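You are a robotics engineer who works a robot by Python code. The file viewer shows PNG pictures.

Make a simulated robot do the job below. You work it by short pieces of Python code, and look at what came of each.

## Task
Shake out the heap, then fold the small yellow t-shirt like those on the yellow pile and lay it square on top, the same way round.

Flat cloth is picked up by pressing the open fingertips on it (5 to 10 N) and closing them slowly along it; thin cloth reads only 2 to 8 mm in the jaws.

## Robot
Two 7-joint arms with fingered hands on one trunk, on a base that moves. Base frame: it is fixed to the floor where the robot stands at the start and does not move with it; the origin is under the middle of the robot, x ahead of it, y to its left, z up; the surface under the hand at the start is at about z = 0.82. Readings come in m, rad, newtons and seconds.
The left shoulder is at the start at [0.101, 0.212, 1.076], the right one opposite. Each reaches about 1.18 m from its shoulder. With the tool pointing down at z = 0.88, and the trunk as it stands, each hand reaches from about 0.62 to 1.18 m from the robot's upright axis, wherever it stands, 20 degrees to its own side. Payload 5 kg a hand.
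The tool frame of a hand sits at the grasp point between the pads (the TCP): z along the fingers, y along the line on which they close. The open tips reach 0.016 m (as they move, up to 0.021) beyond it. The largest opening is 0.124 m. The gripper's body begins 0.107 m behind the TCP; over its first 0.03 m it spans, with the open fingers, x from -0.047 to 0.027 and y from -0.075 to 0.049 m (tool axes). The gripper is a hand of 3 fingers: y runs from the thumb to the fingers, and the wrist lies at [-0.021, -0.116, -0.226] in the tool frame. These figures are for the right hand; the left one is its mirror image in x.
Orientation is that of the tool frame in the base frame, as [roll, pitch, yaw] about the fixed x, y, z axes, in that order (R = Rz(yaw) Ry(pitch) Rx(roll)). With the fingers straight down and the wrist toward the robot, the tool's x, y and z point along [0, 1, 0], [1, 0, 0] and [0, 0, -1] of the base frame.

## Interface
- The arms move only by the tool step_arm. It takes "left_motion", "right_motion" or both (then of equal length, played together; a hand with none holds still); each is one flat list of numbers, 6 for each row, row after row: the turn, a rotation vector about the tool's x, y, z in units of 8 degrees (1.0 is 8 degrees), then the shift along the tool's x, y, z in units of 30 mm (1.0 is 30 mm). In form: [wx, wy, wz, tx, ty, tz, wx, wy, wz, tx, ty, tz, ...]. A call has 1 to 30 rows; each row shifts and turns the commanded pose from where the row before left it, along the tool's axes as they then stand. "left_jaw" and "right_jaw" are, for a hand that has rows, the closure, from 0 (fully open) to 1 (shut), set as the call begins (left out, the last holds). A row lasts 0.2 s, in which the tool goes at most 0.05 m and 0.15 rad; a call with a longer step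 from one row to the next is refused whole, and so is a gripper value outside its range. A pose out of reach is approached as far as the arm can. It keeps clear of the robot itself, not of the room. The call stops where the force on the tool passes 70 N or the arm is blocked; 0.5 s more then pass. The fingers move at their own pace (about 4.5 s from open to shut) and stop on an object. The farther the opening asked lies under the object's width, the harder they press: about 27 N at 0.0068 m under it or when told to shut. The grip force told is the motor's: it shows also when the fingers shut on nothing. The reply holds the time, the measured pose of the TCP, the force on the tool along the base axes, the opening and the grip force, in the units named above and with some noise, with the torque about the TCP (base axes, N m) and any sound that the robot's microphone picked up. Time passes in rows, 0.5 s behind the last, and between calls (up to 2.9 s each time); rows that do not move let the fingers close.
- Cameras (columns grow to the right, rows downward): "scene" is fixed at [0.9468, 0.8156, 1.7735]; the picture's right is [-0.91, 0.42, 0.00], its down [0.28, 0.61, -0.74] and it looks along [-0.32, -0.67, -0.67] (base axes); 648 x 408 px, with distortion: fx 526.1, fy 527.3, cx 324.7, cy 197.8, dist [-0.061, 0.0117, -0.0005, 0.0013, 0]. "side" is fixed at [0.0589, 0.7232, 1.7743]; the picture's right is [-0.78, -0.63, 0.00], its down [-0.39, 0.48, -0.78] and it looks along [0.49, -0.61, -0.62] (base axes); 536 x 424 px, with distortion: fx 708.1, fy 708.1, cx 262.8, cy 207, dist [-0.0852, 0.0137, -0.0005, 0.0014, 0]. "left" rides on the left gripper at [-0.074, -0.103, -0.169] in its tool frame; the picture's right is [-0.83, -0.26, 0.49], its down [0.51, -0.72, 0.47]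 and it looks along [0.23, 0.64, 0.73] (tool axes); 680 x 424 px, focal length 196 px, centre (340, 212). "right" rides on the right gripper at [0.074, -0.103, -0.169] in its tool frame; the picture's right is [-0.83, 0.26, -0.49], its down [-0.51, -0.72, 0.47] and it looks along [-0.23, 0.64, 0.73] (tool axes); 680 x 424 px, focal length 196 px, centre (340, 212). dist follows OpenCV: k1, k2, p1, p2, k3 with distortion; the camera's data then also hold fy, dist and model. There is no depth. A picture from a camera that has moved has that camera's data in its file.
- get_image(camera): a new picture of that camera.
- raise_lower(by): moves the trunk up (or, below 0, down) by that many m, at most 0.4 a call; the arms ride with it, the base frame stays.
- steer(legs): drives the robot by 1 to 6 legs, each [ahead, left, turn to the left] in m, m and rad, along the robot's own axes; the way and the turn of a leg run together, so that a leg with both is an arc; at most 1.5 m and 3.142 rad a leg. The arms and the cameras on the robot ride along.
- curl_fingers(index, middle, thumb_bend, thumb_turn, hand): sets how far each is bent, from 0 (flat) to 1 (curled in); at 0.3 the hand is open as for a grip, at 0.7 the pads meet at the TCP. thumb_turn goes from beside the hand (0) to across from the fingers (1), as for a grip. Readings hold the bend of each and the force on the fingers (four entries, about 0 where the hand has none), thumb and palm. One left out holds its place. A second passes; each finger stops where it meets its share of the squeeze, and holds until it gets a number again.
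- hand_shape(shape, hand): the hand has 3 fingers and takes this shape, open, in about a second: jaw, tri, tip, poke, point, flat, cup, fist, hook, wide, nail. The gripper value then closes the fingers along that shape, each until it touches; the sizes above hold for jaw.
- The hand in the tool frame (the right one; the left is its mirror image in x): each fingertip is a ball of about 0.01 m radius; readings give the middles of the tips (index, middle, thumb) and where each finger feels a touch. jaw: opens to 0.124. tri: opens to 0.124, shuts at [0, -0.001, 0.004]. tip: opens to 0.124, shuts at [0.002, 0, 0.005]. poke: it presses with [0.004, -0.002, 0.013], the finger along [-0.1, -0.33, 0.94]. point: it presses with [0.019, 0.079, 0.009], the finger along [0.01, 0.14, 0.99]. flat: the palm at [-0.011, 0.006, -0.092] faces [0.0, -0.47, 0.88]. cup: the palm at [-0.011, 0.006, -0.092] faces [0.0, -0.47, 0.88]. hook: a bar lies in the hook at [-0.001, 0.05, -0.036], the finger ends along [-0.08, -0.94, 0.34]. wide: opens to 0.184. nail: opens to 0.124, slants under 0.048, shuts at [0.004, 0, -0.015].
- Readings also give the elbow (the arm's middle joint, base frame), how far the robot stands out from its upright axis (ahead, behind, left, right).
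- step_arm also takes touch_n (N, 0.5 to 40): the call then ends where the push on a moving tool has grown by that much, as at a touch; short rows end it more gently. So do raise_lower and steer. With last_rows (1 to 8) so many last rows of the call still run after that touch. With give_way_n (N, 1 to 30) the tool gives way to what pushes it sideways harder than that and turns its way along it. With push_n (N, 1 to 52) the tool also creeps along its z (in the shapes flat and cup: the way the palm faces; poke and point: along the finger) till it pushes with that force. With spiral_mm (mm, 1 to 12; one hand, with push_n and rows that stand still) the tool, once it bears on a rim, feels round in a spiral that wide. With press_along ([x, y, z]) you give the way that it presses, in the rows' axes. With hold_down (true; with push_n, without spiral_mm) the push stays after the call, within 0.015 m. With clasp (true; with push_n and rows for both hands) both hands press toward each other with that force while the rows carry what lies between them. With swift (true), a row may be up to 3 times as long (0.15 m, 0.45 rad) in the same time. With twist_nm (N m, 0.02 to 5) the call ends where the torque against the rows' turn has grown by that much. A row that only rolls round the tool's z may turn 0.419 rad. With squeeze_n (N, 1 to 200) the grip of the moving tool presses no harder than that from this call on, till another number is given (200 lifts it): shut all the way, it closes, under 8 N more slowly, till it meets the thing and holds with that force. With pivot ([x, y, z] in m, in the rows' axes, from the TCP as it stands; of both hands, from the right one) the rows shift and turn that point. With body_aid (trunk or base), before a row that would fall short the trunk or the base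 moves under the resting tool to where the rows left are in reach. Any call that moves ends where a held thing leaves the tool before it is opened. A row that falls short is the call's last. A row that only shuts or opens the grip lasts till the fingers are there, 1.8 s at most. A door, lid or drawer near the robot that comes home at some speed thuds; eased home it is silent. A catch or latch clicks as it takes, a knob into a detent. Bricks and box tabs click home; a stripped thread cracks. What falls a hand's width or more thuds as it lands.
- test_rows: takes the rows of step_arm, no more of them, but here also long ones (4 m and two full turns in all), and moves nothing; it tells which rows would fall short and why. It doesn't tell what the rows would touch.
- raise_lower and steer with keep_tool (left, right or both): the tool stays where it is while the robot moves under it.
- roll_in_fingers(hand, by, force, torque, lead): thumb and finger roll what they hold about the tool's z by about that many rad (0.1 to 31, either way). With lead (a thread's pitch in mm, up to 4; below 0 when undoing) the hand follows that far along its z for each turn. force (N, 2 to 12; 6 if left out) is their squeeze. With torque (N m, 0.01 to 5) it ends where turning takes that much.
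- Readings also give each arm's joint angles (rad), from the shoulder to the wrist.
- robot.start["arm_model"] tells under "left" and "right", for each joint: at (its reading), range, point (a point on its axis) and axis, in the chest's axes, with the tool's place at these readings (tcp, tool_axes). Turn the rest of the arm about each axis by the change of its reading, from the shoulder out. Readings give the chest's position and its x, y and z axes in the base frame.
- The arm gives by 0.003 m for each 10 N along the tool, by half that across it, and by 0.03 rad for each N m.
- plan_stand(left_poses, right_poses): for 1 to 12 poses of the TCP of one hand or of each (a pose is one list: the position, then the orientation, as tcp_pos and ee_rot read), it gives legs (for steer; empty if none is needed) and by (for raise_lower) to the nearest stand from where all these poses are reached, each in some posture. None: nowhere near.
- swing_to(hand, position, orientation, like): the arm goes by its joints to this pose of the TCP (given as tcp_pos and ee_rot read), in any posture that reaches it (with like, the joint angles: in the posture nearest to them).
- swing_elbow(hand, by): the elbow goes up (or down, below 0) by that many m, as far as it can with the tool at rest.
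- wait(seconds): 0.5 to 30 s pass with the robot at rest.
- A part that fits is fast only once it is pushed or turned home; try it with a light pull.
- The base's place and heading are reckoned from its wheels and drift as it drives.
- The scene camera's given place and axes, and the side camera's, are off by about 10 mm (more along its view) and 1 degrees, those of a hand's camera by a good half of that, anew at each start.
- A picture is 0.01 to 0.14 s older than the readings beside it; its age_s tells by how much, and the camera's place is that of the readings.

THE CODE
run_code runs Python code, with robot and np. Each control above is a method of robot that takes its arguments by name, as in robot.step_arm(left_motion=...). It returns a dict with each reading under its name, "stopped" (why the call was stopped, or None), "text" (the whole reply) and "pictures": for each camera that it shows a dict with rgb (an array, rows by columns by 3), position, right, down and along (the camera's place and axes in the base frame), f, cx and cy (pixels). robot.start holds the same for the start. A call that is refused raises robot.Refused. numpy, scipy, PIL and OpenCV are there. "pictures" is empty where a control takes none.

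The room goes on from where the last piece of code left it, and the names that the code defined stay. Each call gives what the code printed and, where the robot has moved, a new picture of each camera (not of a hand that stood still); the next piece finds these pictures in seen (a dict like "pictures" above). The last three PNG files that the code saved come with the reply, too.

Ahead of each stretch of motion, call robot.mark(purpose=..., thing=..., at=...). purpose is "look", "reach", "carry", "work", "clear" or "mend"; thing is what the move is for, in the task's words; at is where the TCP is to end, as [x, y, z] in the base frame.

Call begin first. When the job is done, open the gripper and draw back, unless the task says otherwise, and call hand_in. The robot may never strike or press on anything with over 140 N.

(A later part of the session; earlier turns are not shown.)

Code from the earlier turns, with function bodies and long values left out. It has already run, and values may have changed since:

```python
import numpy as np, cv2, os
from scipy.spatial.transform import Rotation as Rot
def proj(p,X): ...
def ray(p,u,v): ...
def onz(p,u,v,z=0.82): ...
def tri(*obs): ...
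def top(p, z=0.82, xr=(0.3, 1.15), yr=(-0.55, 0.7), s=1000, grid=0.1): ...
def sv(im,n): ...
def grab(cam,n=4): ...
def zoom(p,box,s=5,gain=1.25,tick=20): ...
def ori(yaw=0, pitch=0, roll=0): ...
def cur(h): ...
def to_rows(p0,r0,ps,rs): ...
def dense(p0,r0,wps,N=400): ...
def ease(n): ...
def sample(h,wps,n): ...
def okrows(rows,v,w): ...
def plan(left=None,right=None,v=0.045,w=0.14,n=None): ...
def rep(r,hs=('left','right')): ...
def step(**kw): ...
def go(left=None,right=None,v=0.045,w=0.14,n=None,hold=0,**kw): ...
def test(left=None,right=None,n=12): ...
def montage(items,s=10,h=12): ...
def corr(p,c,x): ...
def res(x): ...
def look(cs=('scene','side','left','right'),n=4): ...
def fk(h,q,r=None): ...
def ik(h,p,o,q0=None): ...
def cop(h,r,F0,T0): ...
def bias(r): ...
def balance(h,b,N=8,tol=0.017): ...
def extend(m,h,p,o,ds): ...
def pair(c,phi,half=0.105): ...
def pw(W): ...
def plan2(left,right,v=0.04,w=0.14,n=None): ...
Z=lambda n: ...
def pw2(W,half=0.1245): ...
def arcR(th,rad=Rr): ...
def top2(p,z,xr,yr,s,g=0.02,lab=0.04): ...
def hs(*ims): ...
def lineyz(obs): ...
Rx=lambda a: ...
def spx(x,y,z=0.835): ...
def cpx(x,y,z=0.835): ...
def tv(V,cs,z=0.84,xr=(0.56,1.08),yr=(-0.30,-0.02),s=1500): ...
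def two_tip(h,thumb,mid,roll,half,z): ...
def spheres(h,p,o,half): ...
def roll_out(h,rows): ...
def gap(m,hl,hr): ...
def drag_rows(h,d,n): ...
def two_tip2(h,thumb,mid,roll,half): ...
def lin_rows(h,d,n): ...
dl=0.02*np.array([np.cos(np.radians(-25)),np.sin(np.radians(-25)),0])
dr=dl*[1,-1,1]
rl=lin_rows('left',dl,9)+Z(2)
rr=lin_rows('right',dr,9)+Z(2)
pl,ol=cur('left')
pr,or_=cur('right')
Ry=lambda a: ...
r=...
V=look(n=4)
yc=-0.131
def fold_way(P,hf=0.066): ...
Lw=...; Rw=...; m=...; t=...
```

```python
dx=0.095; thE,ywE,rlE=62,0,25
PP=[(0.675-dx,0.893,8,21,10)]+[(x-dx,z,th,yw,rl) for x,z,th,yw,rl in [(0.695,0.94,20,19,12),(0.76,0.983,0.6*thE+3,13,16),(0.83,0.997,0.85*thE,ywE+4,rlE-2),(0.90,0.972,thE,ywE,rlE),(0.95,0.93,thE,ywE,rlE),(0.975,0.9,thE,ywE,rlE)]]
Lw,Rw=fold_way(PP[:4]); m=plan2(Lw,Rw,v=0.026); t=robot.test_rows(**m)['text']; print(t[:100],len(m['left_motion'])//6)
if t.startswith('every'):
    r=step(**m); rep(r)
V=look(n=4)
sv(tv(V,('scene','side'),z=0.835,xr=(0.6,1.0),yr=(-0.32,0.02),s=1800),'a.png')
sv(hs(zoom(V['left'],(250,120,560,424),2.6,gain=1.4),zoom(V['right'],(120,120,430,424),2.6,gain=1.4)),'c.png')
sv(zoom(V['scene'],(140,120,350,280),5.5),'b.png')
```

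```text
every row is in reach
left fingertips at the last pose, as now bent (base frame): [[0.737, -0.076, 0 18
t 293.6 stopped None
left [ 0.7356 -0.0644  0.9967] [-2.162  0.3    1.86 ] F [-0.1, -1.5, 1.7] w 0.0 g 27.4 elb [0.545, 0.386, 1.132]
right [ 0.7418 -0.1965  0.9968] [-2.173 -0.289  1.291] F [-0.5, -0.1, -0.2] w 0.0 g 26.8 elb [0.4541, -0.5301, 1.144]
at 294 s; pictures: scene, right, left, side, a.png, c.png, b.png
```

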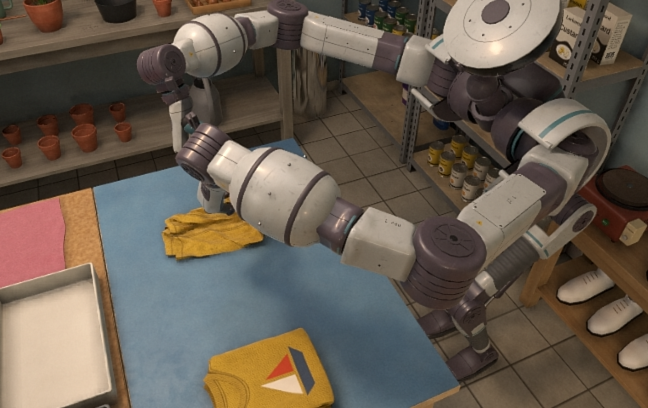

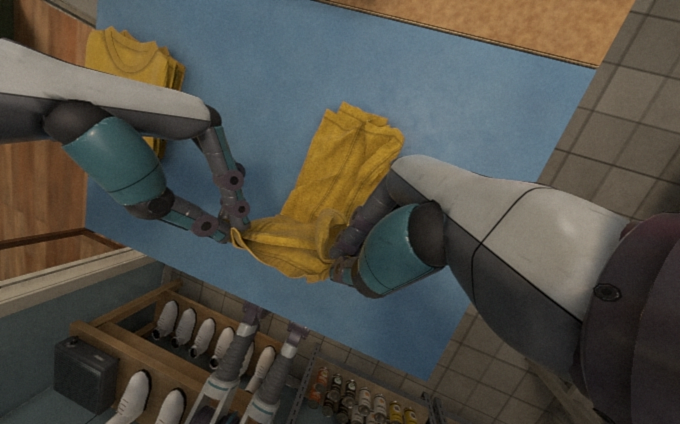

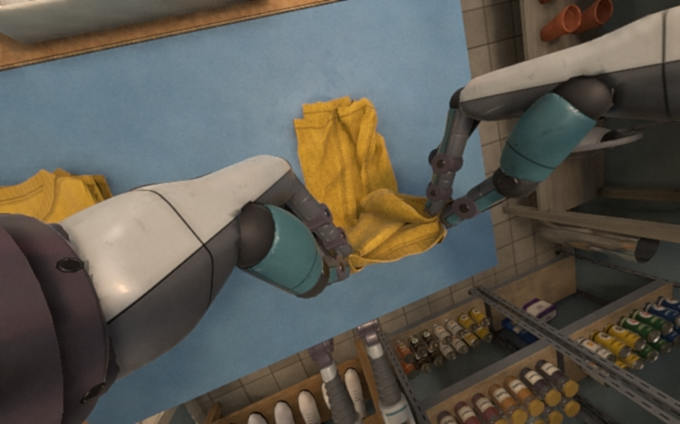

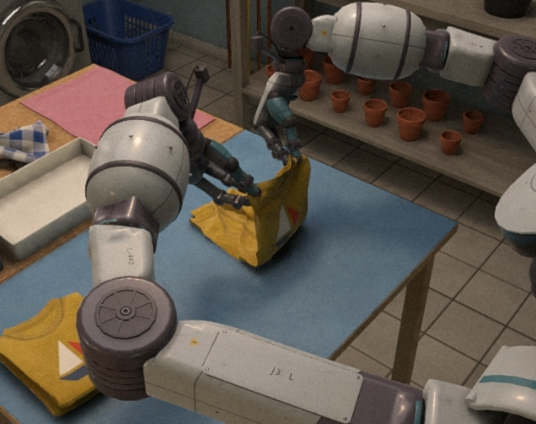

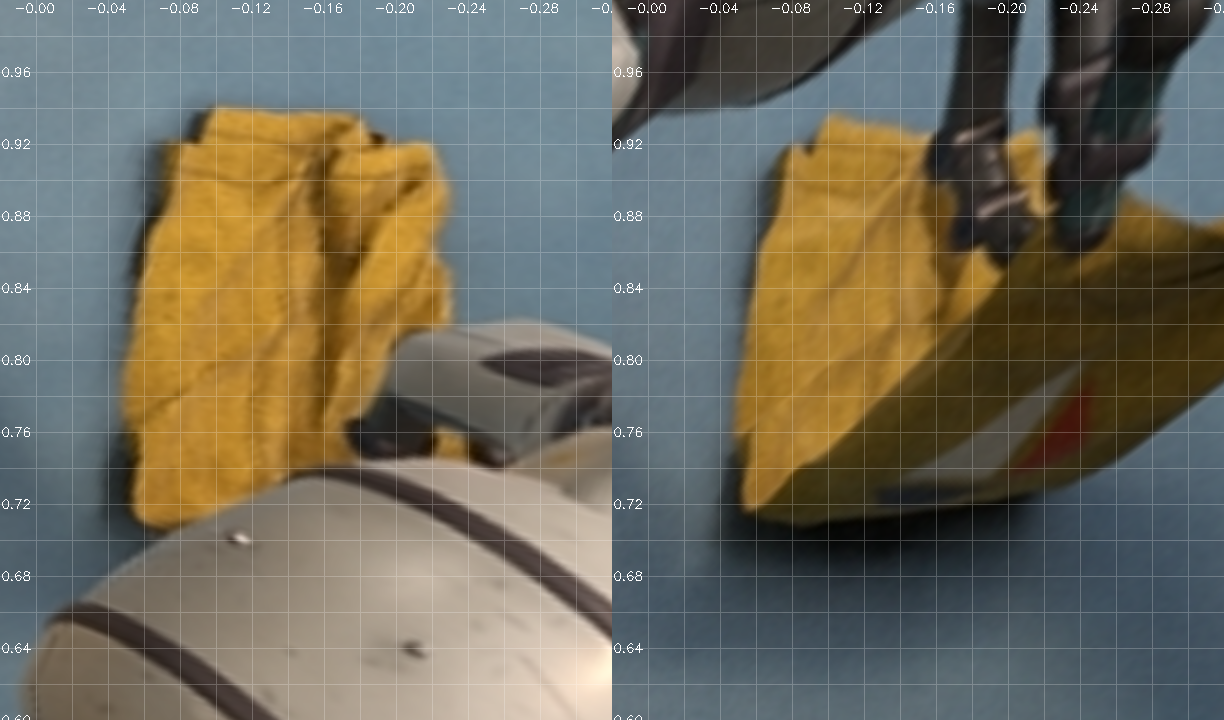

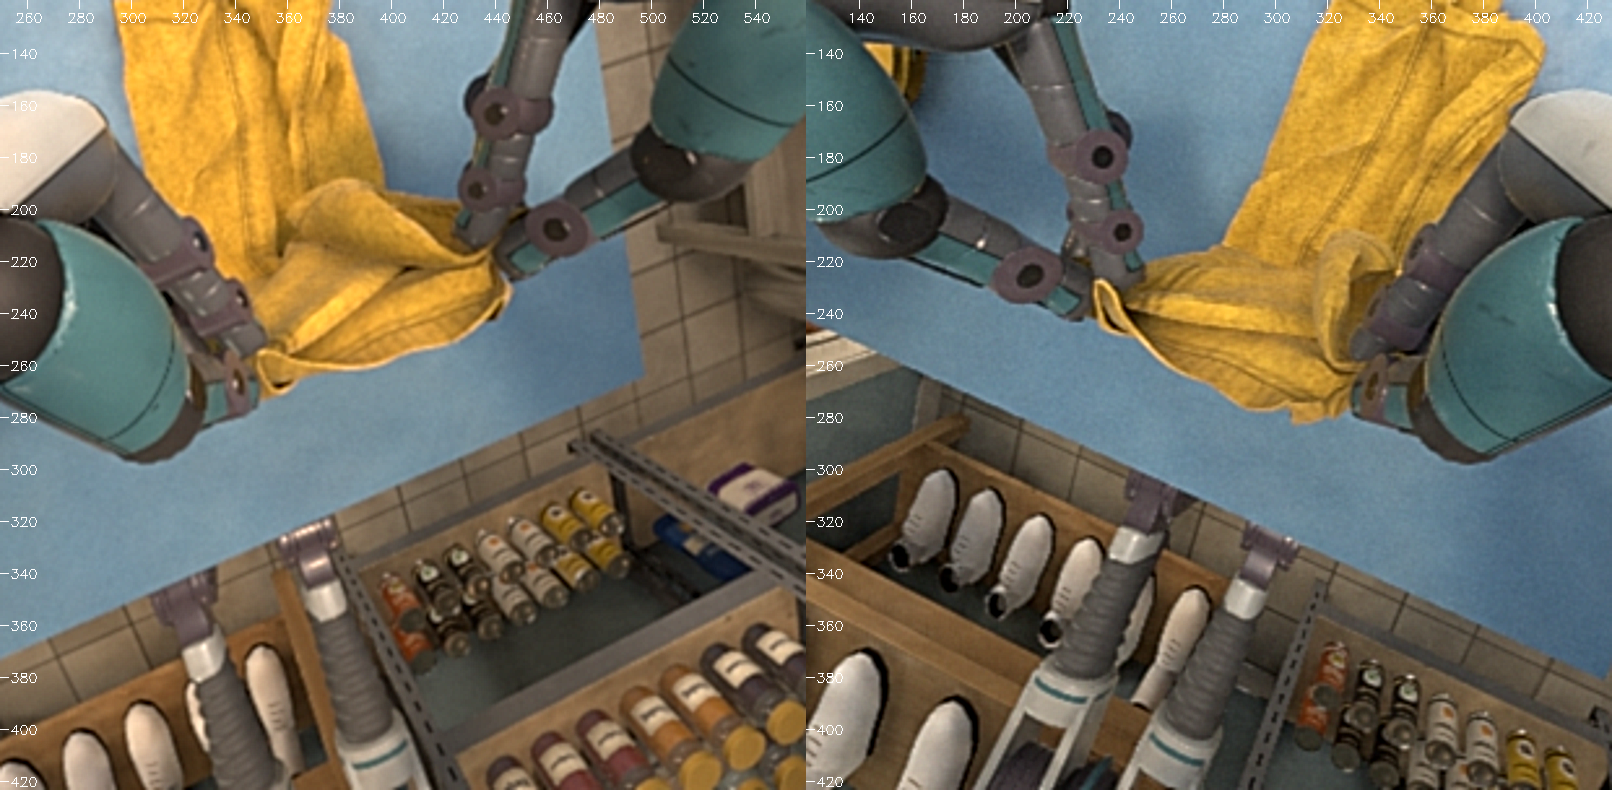

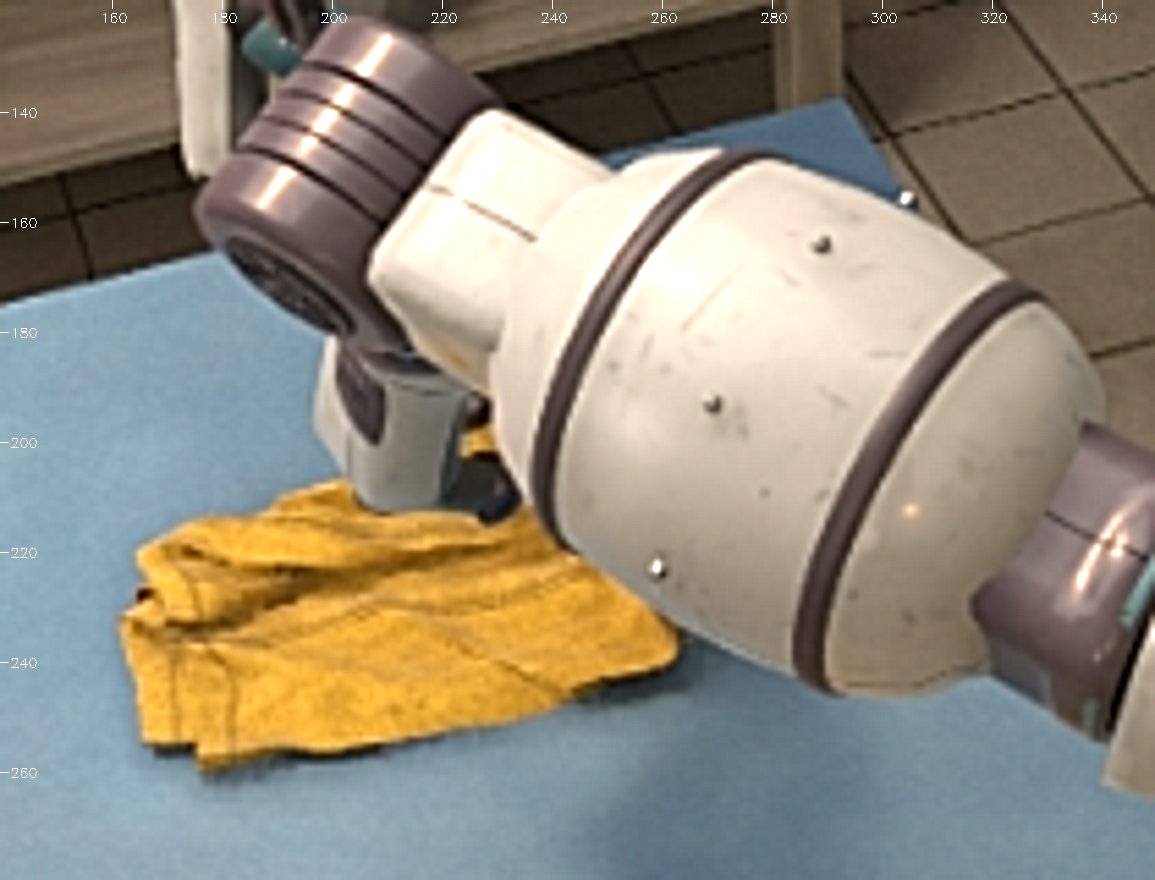

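```python
Lw,Rw=fold_way([(0.80,0.975,60,1,24),(0.848,0.936,62,0,25),(0.876,0.905,62,0,25)],hf=0.067)
for k,dy in enumerate((-0.006,-0.011,-0.014)):
    Lw[k][0][1]+=dy; Rw[k][0][1]+=dy; Rw[k][0][0]-=0.004*(k+1)
m=plan2(Lw,Rw,v=0.022); t=robot.test_rows(**m)['text']; print(t[:100],len(m['left_motion'])//6)
if t.startswith('every'):
    r=step(**m); rep(r)
V=look(n=4)
sv(tv(V,('scene','side','left','right'),z=0.86,xr=(0.66,1.0),yr=(-0.28,0.0),s=1600),'a.png')
sv(zoom(V['side'],(170,150,330,280),7),'b.png')
```

```text
every row is in reach
left fingertips at the last pose, as now bent (base frame): [[0.877, -0.089, 0 11
t 296.7 stopped None
left [ 0.8757 -0.0784  0.9046] [-2.021  0.197  1.959] F [-0.1, -1.1, 2.1] w 0.0 g 26.5 elb [0.58, 0.1941, 1.088]
right [ 0.8694 -0.2129  0.9047] [-2.015 -0.195  1.177] F [-0.4, -0.1, -0.6] w 0.0 g 27.3 elb [0.5489, -0.383, 1.0991]
at 297 s; pictures: scene, right, left, side, a.png, b.png
```

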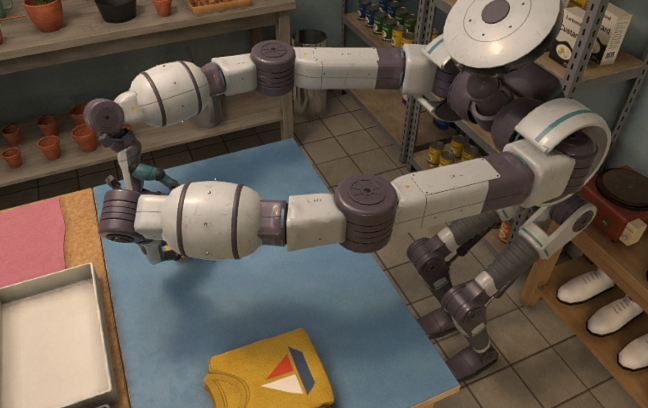

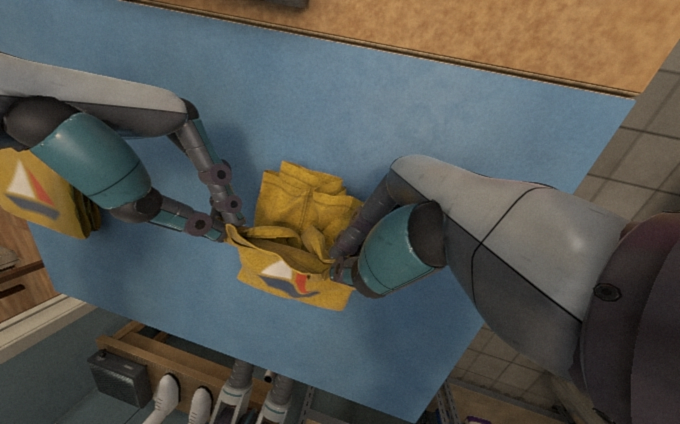

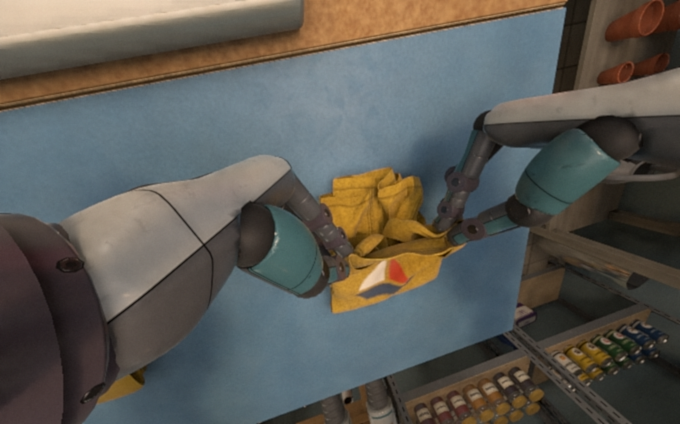

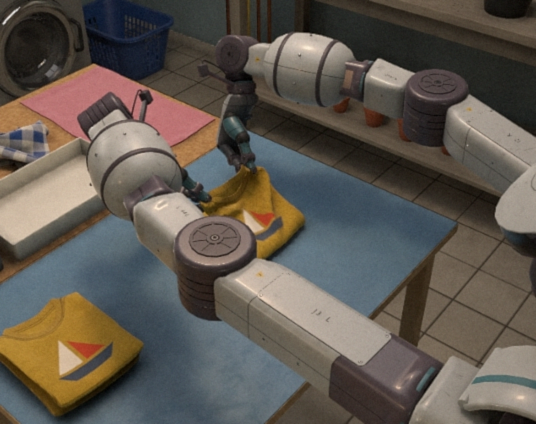

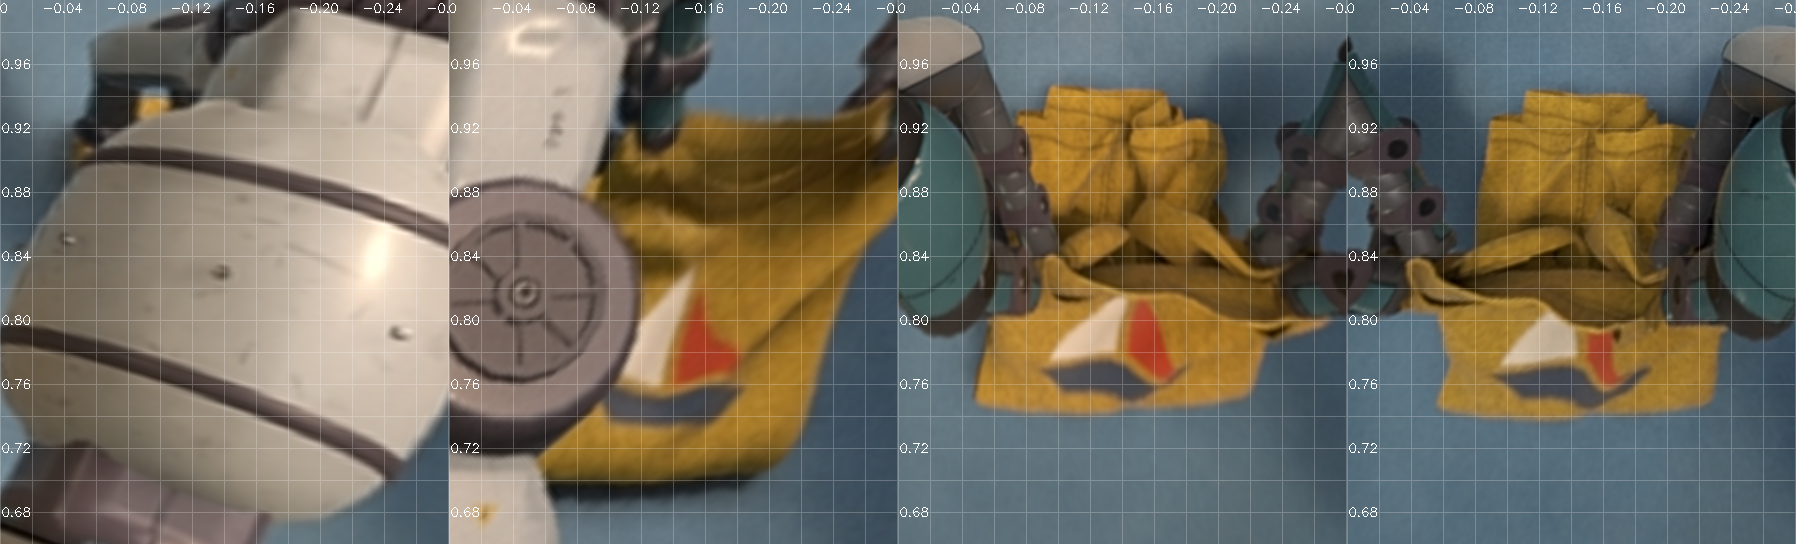

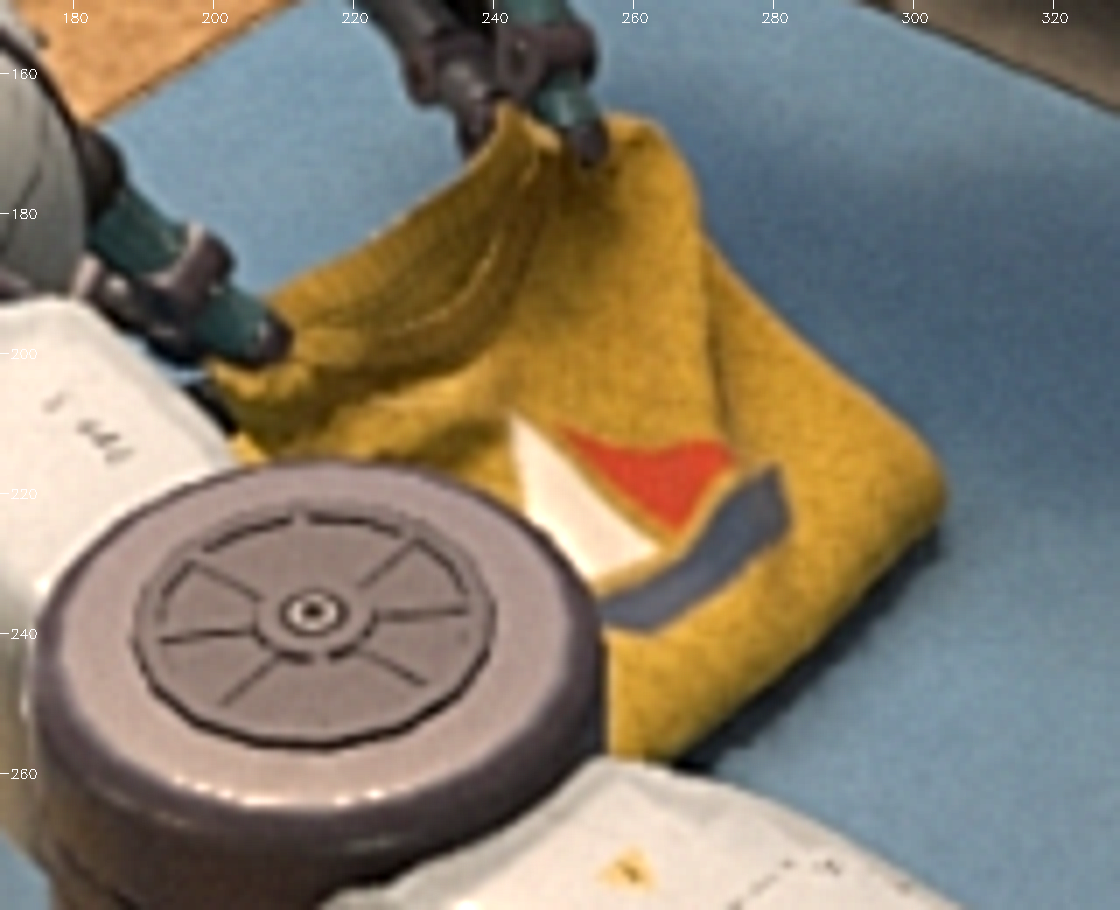

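```python
def fw(P,yc=-0.145,hf=0.068,skew=-0.004):
    return [([x,yc+hf+dy,z],Ry(th)*ori(-yw,0,-rl)) for x,z,th,yw,rl,dy in P],[([x+skew,yc-hf-dy,z],Ry(th)*ori(yw,0,rl)) for x,z,th,yw,rl,dy in P]
A=[(0.903,0.896,55,0,25,0)]
B=[(0.935,0.893,45,0,25,0.002),(0.975,0.892,32,0,24,0.004),(0.995,0.915,20,0,22,0.005),(0.97,0.965,8,0,20,0.006)]
t=robot.test_rows(**plan2(*fw(A+B),v=0.025))['text']; print(t[:300])
if t.startswith('every'):
    r=step(**plan2(*fw(A),v=0.015)); rep(r)
    robot.mark(purpose='clear',thing='collar end of the small yellow t-shirt',at=[0.97,-0.07,0.965])
    r=step(left_motion=Z(1),right_motion=Z(1),left_jaw=0.78,right_jaw=0.78)
    r=step(**plan2(*fw(B),v=0.022)); rep(r)
V=look(n=6)
sv(tv(V,('scene','side','left','right'),z=0.86,xr=(0.66,1.0),yr=(-0.28,0.0),s=1600),'a.png')
sv(zoom(V['side'],(170,150,330,280),7),'b.png')
```

```text
every row is in reach
left fingertips at the last pose, as now bent (base frame): [[0.974, -0.081, 0.964], [0.975, -0.057, 0.957], [0.958, -0.07, 0.964]]
right fingertips at the last pose, as now bent (base frame): [[0.967, -0.21, 0.963], [0.969, -0.232, 0.956], [0.95, -0.219, 0.963]]
t 298.2 stopped None
left [ 0.9035 -0.0763  0.8969] [-2.138  0.243  1.938] F [-0.1, -1.6, 2.2] w 0.0 g 27.1 elb [0.5801, 0.19, 1.0899]
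right [ 0.8982 -0.2126  0.8963] [-2.134 -0.243  1.203] F [-0.6, 0.1, -0.3] w 0.0 g 26.2 elb [0.552, -0.3741, 1.099]
t 302.5 stopped None
left [ 0.9697 -0.0707  0.9659] [-2.988  0.347  1.62 ] F [0.5, -1.4, 0.5] w 0.0268 g 0.0 elb [0.5581, 0.325, 1.171]
right [ 0.9657 -0.2188  0.9656] [-2.993 -0.345  1.517] F [-0.1, 0.3, -0.6] w 0.0285 g 0.1 elb [0.4778, -0.5, 1.151]
at 303 s; pictures: scene, right, left, side, a.png, b.png
```

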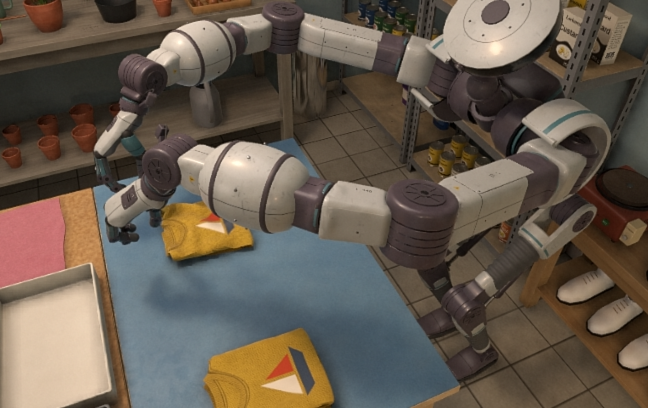

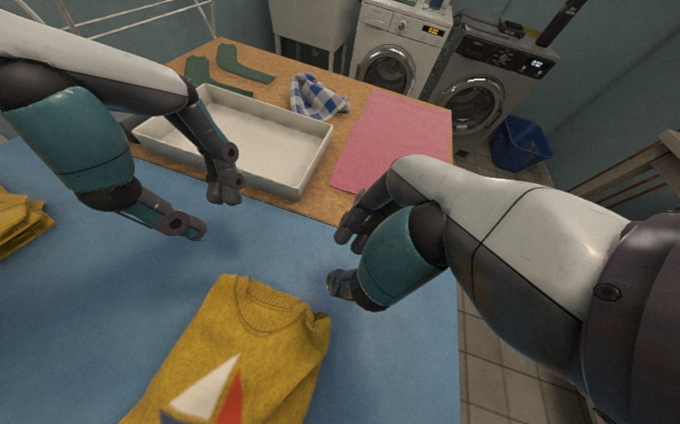

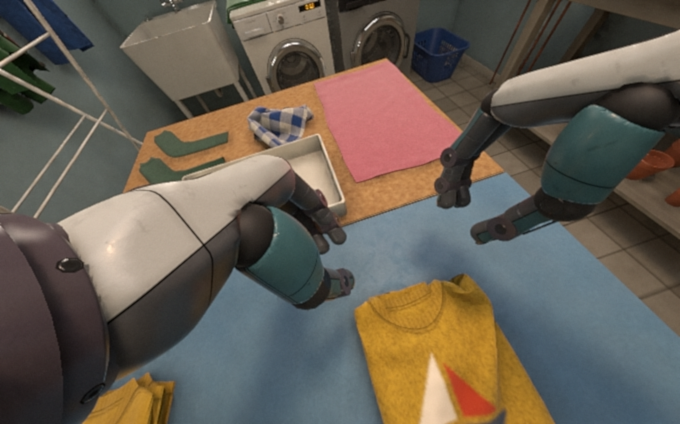

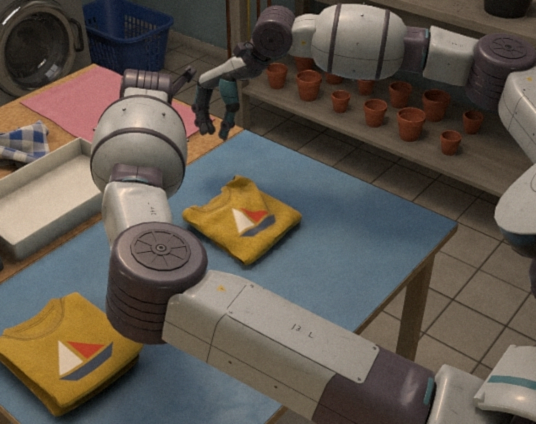

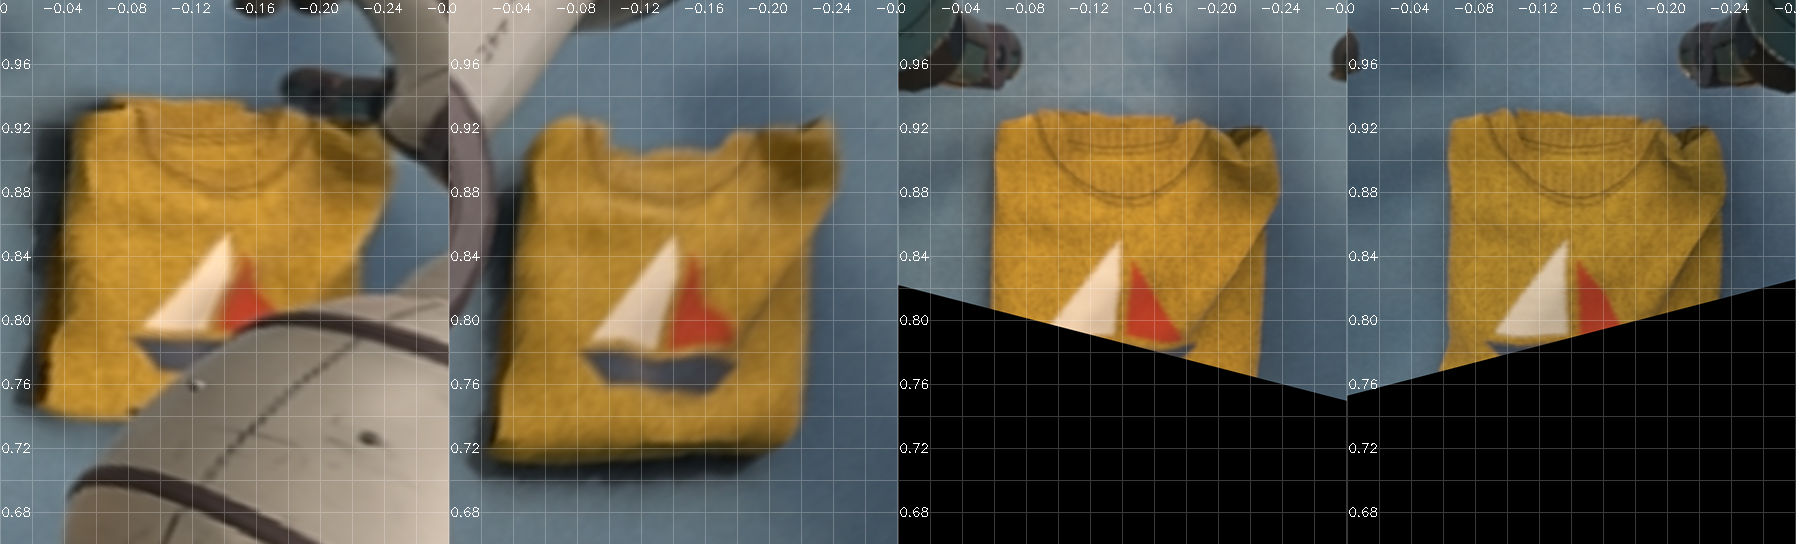

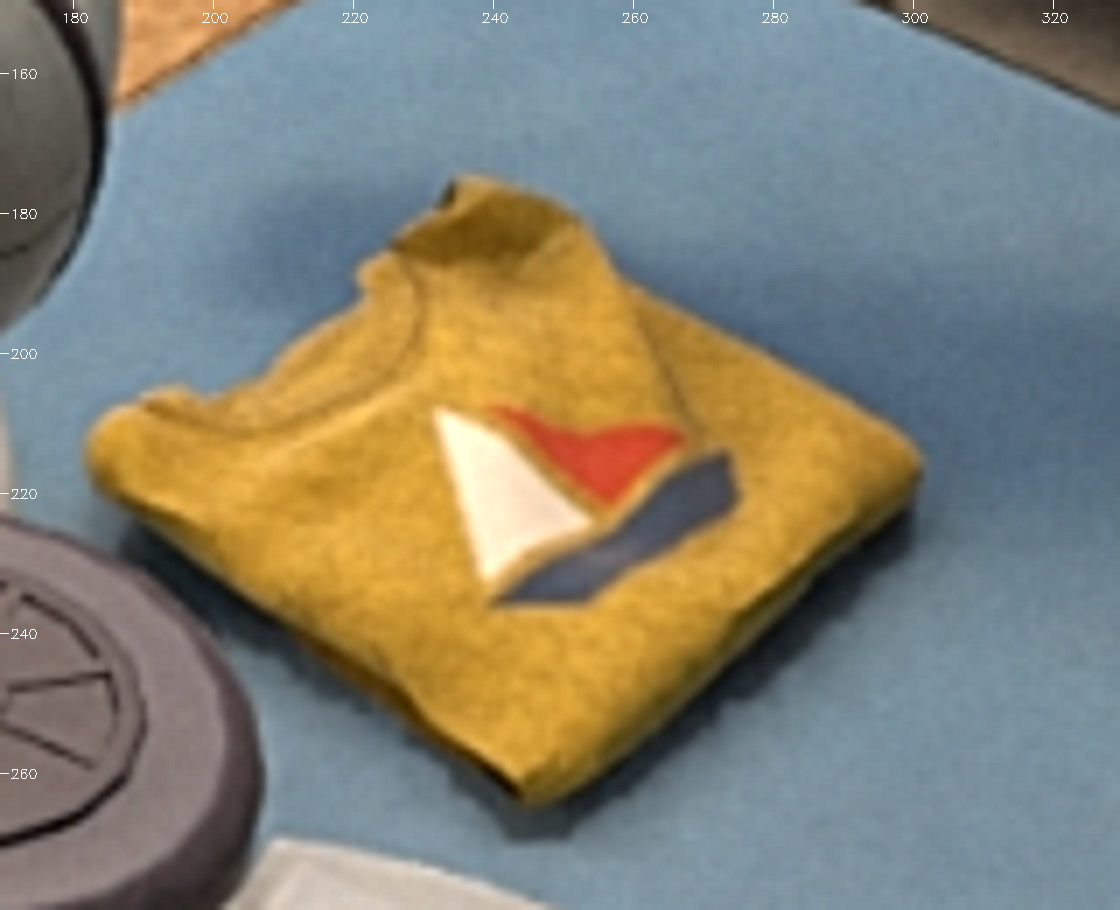

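```python
def cw(P,hf=0.064):
    Lw=[];Rw=[]
    for x,y,z,th,ywl,rll,ywr,rlr in P:
        Lw.append(([x,y+hf,z],Ry(th)*ori(ywl,0,rll))); Rw.append(([x,y-hf,z],Ry(th)*ori(ywr,0,rlr)))
    return Lw,Rw
for yr,rr_,yl,rl_ in [(15,8,-15,-8),(15,15,-10,-8),(10,18,-10,-12),(20,12,-10,-8)]:
    P=[(0.76,-0.137,0.95,0,-15,-8,15,8),(0.755,-0.137,0.84,0,-15,-8,15,8),(0.79,-0.137,0.96,20,-15,-8,15,8),(0.86,-0.12,1.07,35,-15,-8,15,10),(0.90,0.1,1.09,35,yl,rl_,yr,rr_),(0.90,0.317,1.065,35,yl,rl_,yr,rr_),(0.82,0.317,1.0,25,yl,rl_,yr,rr_),(0.75,0.317,0.89,0,yl,rl_,yr,rr_)]
    m=plan2(*cw(P),n=30); t=robot.test_rows(**m)['text']
    print(yr,rr_,t[:t.find('left fingertips')][:700].replace('\n',' | '),min(gap(m,0.01,0.01)))
```

```text
15 8 right hand would fall short: row 21, 22, 23 (row 21: the arm is stretched; short by 0.04 m and 0.0 rad; another posture of the arm reaches the last pose; with body_aid the robot looks for a place from which the rows are in reach) |  (np.float64(0.031), 9, 9)
15 15 right hand would fall short: row 21, 22, 23 (row 21: the arm is stretched; short by 0.008 m and 0.0 rad; another posture of the arm reaches the last pose; with body_aid the robot looks for a place from which the rows are in reach) |  (np.float64(0.031), 9, 9)
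10 18 right hand would fall short: row 22, 23 (row 22: the arm is stretched; short by 0.021 m and 0.0 rad; another posture of the arm reaches the last pose; with body_aid the robot looks for a place from which the rows are in reach) |  (np.float64(0.031), 9, 9)
20 12 right hand would fall short: row 21, 22, 23 (row 21: the arm is stretched; short by 0.03 m and 0.0 rad; another posture of the arm reaches the last pose; with body_aid the robot looks for a place from which the rows are in reach) |  (np.float64(0.031), 9, 9)
at 303 s; pictures: scene, side
```

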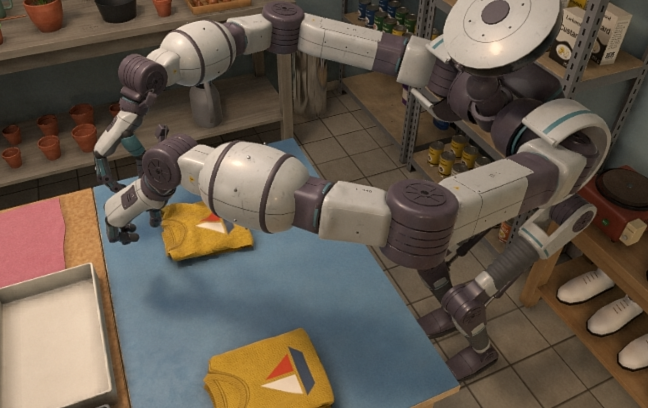

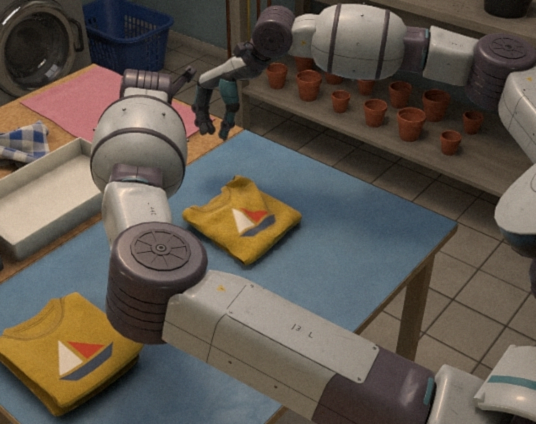

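```python
for th,xx,yr,rr_,yl,rl_ in [(22,0.90,15,14,-12,-8),(15,0.915,15,14,-12,-8),(22,0.915,15,18,-12,-8)]:
    P=[(0.76,-0.137,0.95,0,-15,-8,15,8),(0.755,-0.137,0.84,0,-15,-8,15,8),(0.79,-0.137,0.96,18,-15,-8,15,8),(0.86,-0.12,1.07,th,-15,-8,15,10),(xx,0.1,1.09,th,yl,rl_,yr,rr_),(xx,0.317,1.065,th,yl,rl_,yr,rr_),(0.82,0.317,1.0,th*0.7,yl,rl_,yr,rr_),(0.75,0.317,0.89,0,yl,rl_,15,10)]
    m=plan2(*cw(P),n=30); t=robot.test_rows(**m)['text']
    print(th,xx,t[:t.find('left fingertips')][:400].replace('\n',' | '),min(gap(m,0.01,0.01)))
robot.mark(purpose='reach',thing='fold edge of the folded small yellow t-shirt',at=[0.735,-0.07,0.84])
Lw,Rw=cw([(0.85,-0.14,0.965,2,-8,-15,8,15),(0.765,-0.137,0.945,0,-14,-9,14,9),(0.738,-0.137,0.905,-2,-15,-8,15,8)],hf=0.068)
m=plan2(Lw,Rw,v=0.04); t=robot.test_rows(**m)['text']; print(t[:60],min(gap(m,0.035,0.035)))
if t.startswith('every'):
    r=step(**m,left_jaw=0.58,right_jaw=0.58); rep(r)
V=look(n=6)
sv(tv(V,('scene','side','left','right'),z=0.845,xr=(0.66,1.0),yr=(-0.28,0.0),s=1600),'a.png')
sv(hs(zoom(V['left'],(250,140,520,380),3,gain=1.4),zoom(V['right'],(160,140,430,380),3,gain=1.4)),'c.png')
```

```text
22 0.9 every row is in reach |  (np.float64(0.031), 9, 9)
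15 0.915 every row is in reach |  (np.float64(0.031), 9, 9)
22 0.915 every row is in reach |  (np.float64(0.031), 9, 9)
every row is in reach
left fingertips at the last pose, as n (np.float64(0.039), 9, 9)
t 305.5 stopped None
left [ 0.739  -0.0693  0.903 ] [3.106 0.132 1.303] F [0.3, -0.8, 0.2] w 0.0486 g 0.0 elb [0.5089, 0.4289, 1.204]
right [ 0.7391 -0.2051  0.9038] [ 3.101 -0.136  1.838] F [-0.3, -0.2, 0.0] w 0.0517 g 0.1 elb [0.3419, -0.6222, 1.1331]
at 306 s; pictures: scene, right, left, side, a.png, c.png
```

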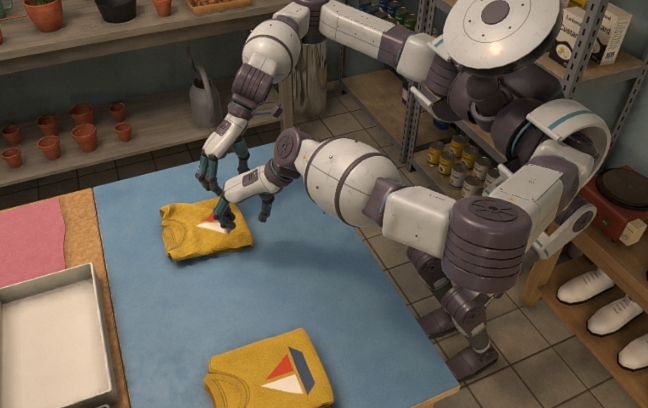

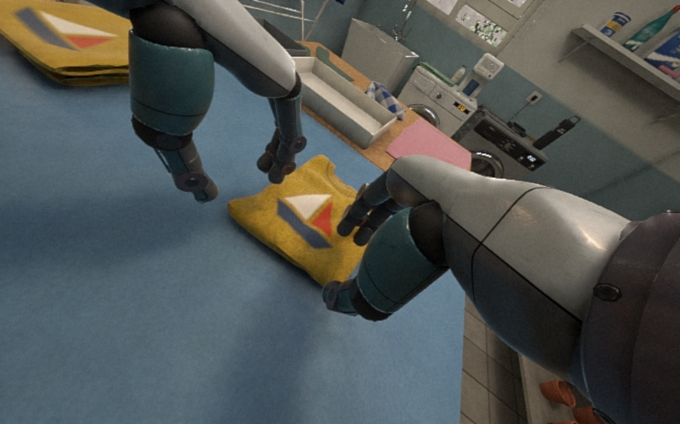

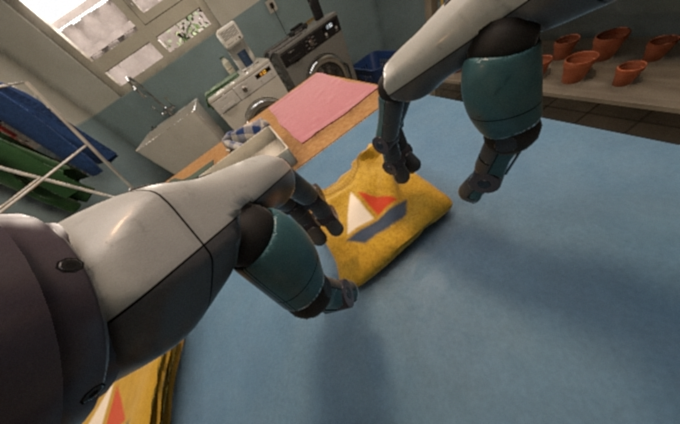

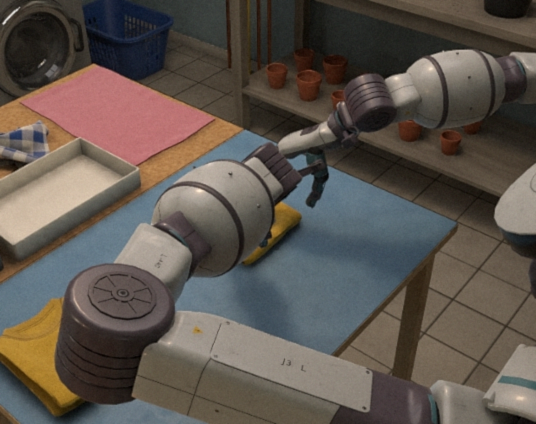

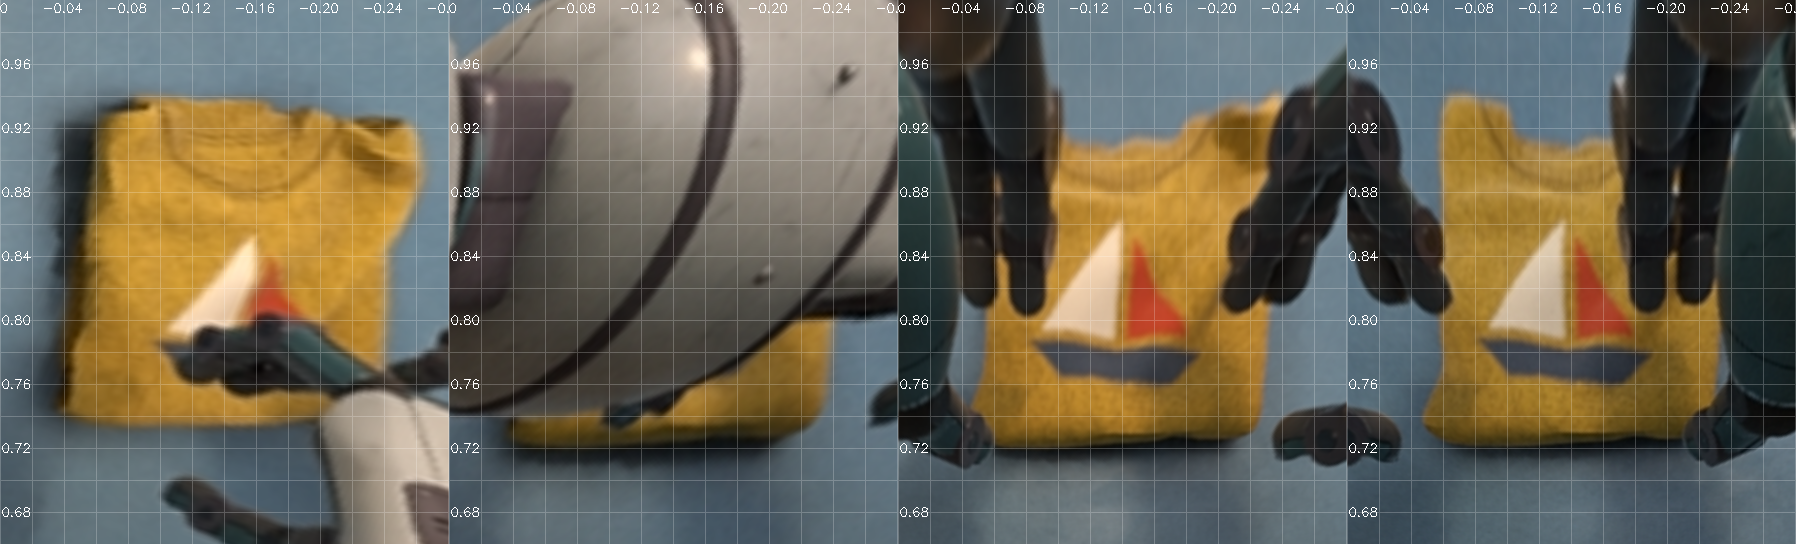

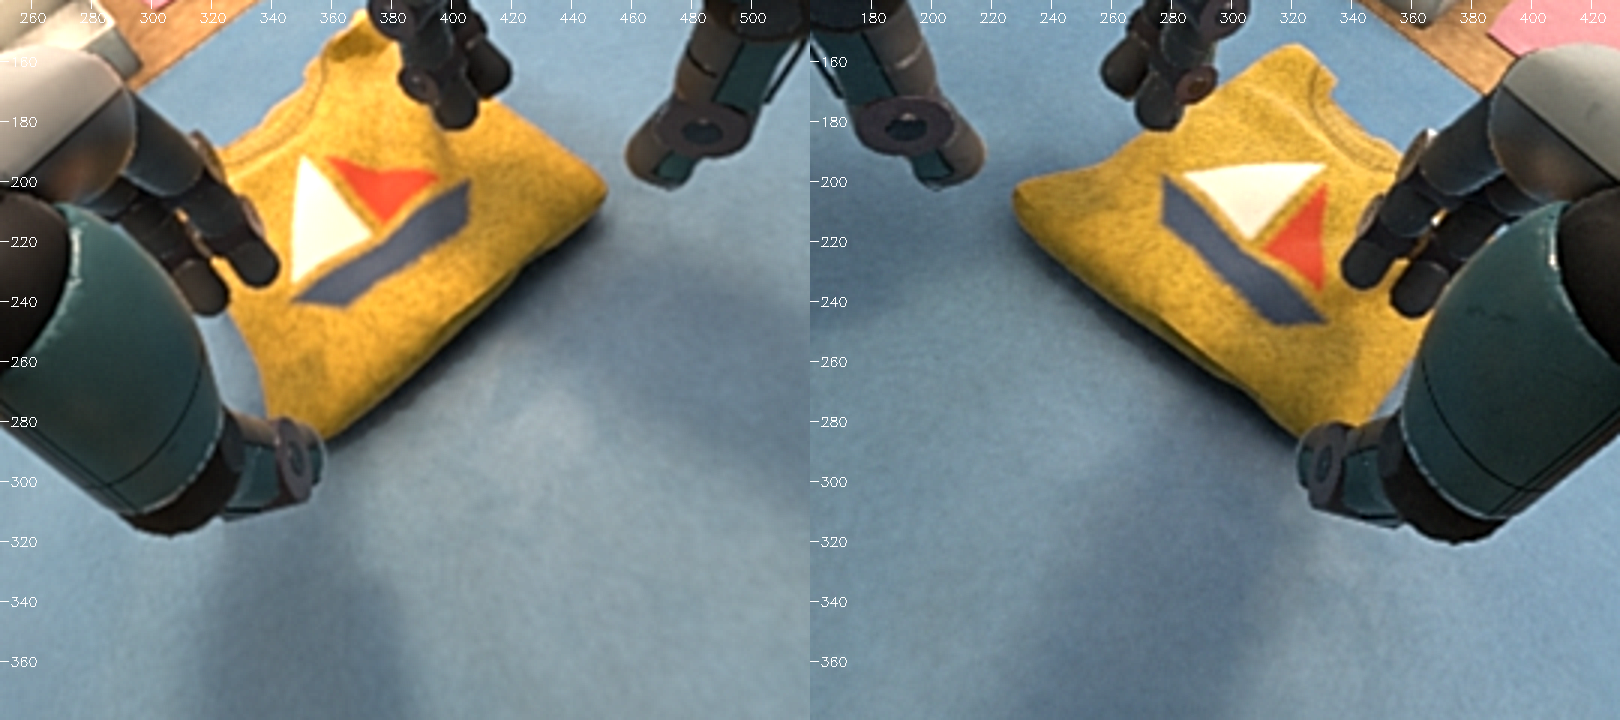

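```python
oL=ori(-15,4,-6); oR=ori(15,4.5,6)
pL=np.array([0.734,-0.070,0.851]); pR=np.array([0.738,-0.206,0.852])
Lw=[(pL+[0,0,0.025],oL),(pL,oL)]; Rw=[(pR+[0,0,0.025],oR),(pR,oR)]
mm=plan2(Lw+[(pL+oL.apply([0,0.024,0.01]),oL)],Rw+[(pR+oR.apply([0,0.024,0.01]),oR)],v=0.02); t=robot.test_rows(**mm)['text']; print(t[:150]); print(min(gap(mm,0.036,0.036)))
if t.startswith('every'):
    m=plan2(Lw,Rw,v=0.02); m={k:x+Z(1) for k,x in m.items()}; r=step(**m); rep(r); b=bias(r)
    r=step(left_motion=Z(6),right_motion=Z(6),push_n=8); rep(r)
    for h in ('left','right'):
        p,o=cur(h); print(h,cop(h,r,*b[h])); print(np.round(p+o.apply(r[h+'_fingertips']),3))
V=look(('left','right'),n=4)
sv(hs(zoom(V['left'],(270,130,520,360),3.2,gain=1.4),zoom(V['right'],(160,130,410,360),3.2,gain=1.4)),'c.png')
```

```text
every row is in reach
left fingertips at the last pose, as now bent (base frame): [[0.789, -0.095, 0.841], [0.796, -0.071, 0.839], [0.722, -0.068, 0.8
(np.float64(0.018), 9, 9)
t 306.7 stopped None
left [ 0.7333 -0.0689  0.8506] [3.075 0.105 1.307] F [0.3, -0.8, 0.2] w 0.0486 g 0.1 elb [0.5189, 0.423, 1.1811]
right [ 0.7383 -0.2063  0.8522] [ 3.063 -0.103  1.834] F [-0.4, 0.1, -0.2] w 0.0517 g 0.1 elb [0.343, -0.6241, 1.114]
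t 308.2 stopped None
left [ 0.734  -0.0715  0.8364] [3.07  0.106 1.308] F [0.0, 0.7, 9.0] w 0.049 g 0.1 elb [0.523, 0.4211, 1.1688]
right [ 0.7377 -0.2051  0.8404] [ 3.054 -0.099  1.833] F [0.6, -1.5, 5.6] w 0.0528 g 0.0 elb [0.3439, -0.6238, 1.1078]
left (array([-0.3,  1.5,  8.8]), array([-0.001, -0.002, -0.   ]))
[[ 0.766 -0.09   0.835]
 [ 0.772 -0.066  0.831]
 [ 0.7   -0.063  0.829]]
right (array([ 1. , -1.6,  5.8]), array([-0.013,  0.023,  0.001]))
[[ 0.77  -0.187  0.839]
 [ 0.776 -0.21   0.838]
 [ 0.702 -0.213  0.835]]
at 309 s; pictures: scene, right, left, side, c.png
```

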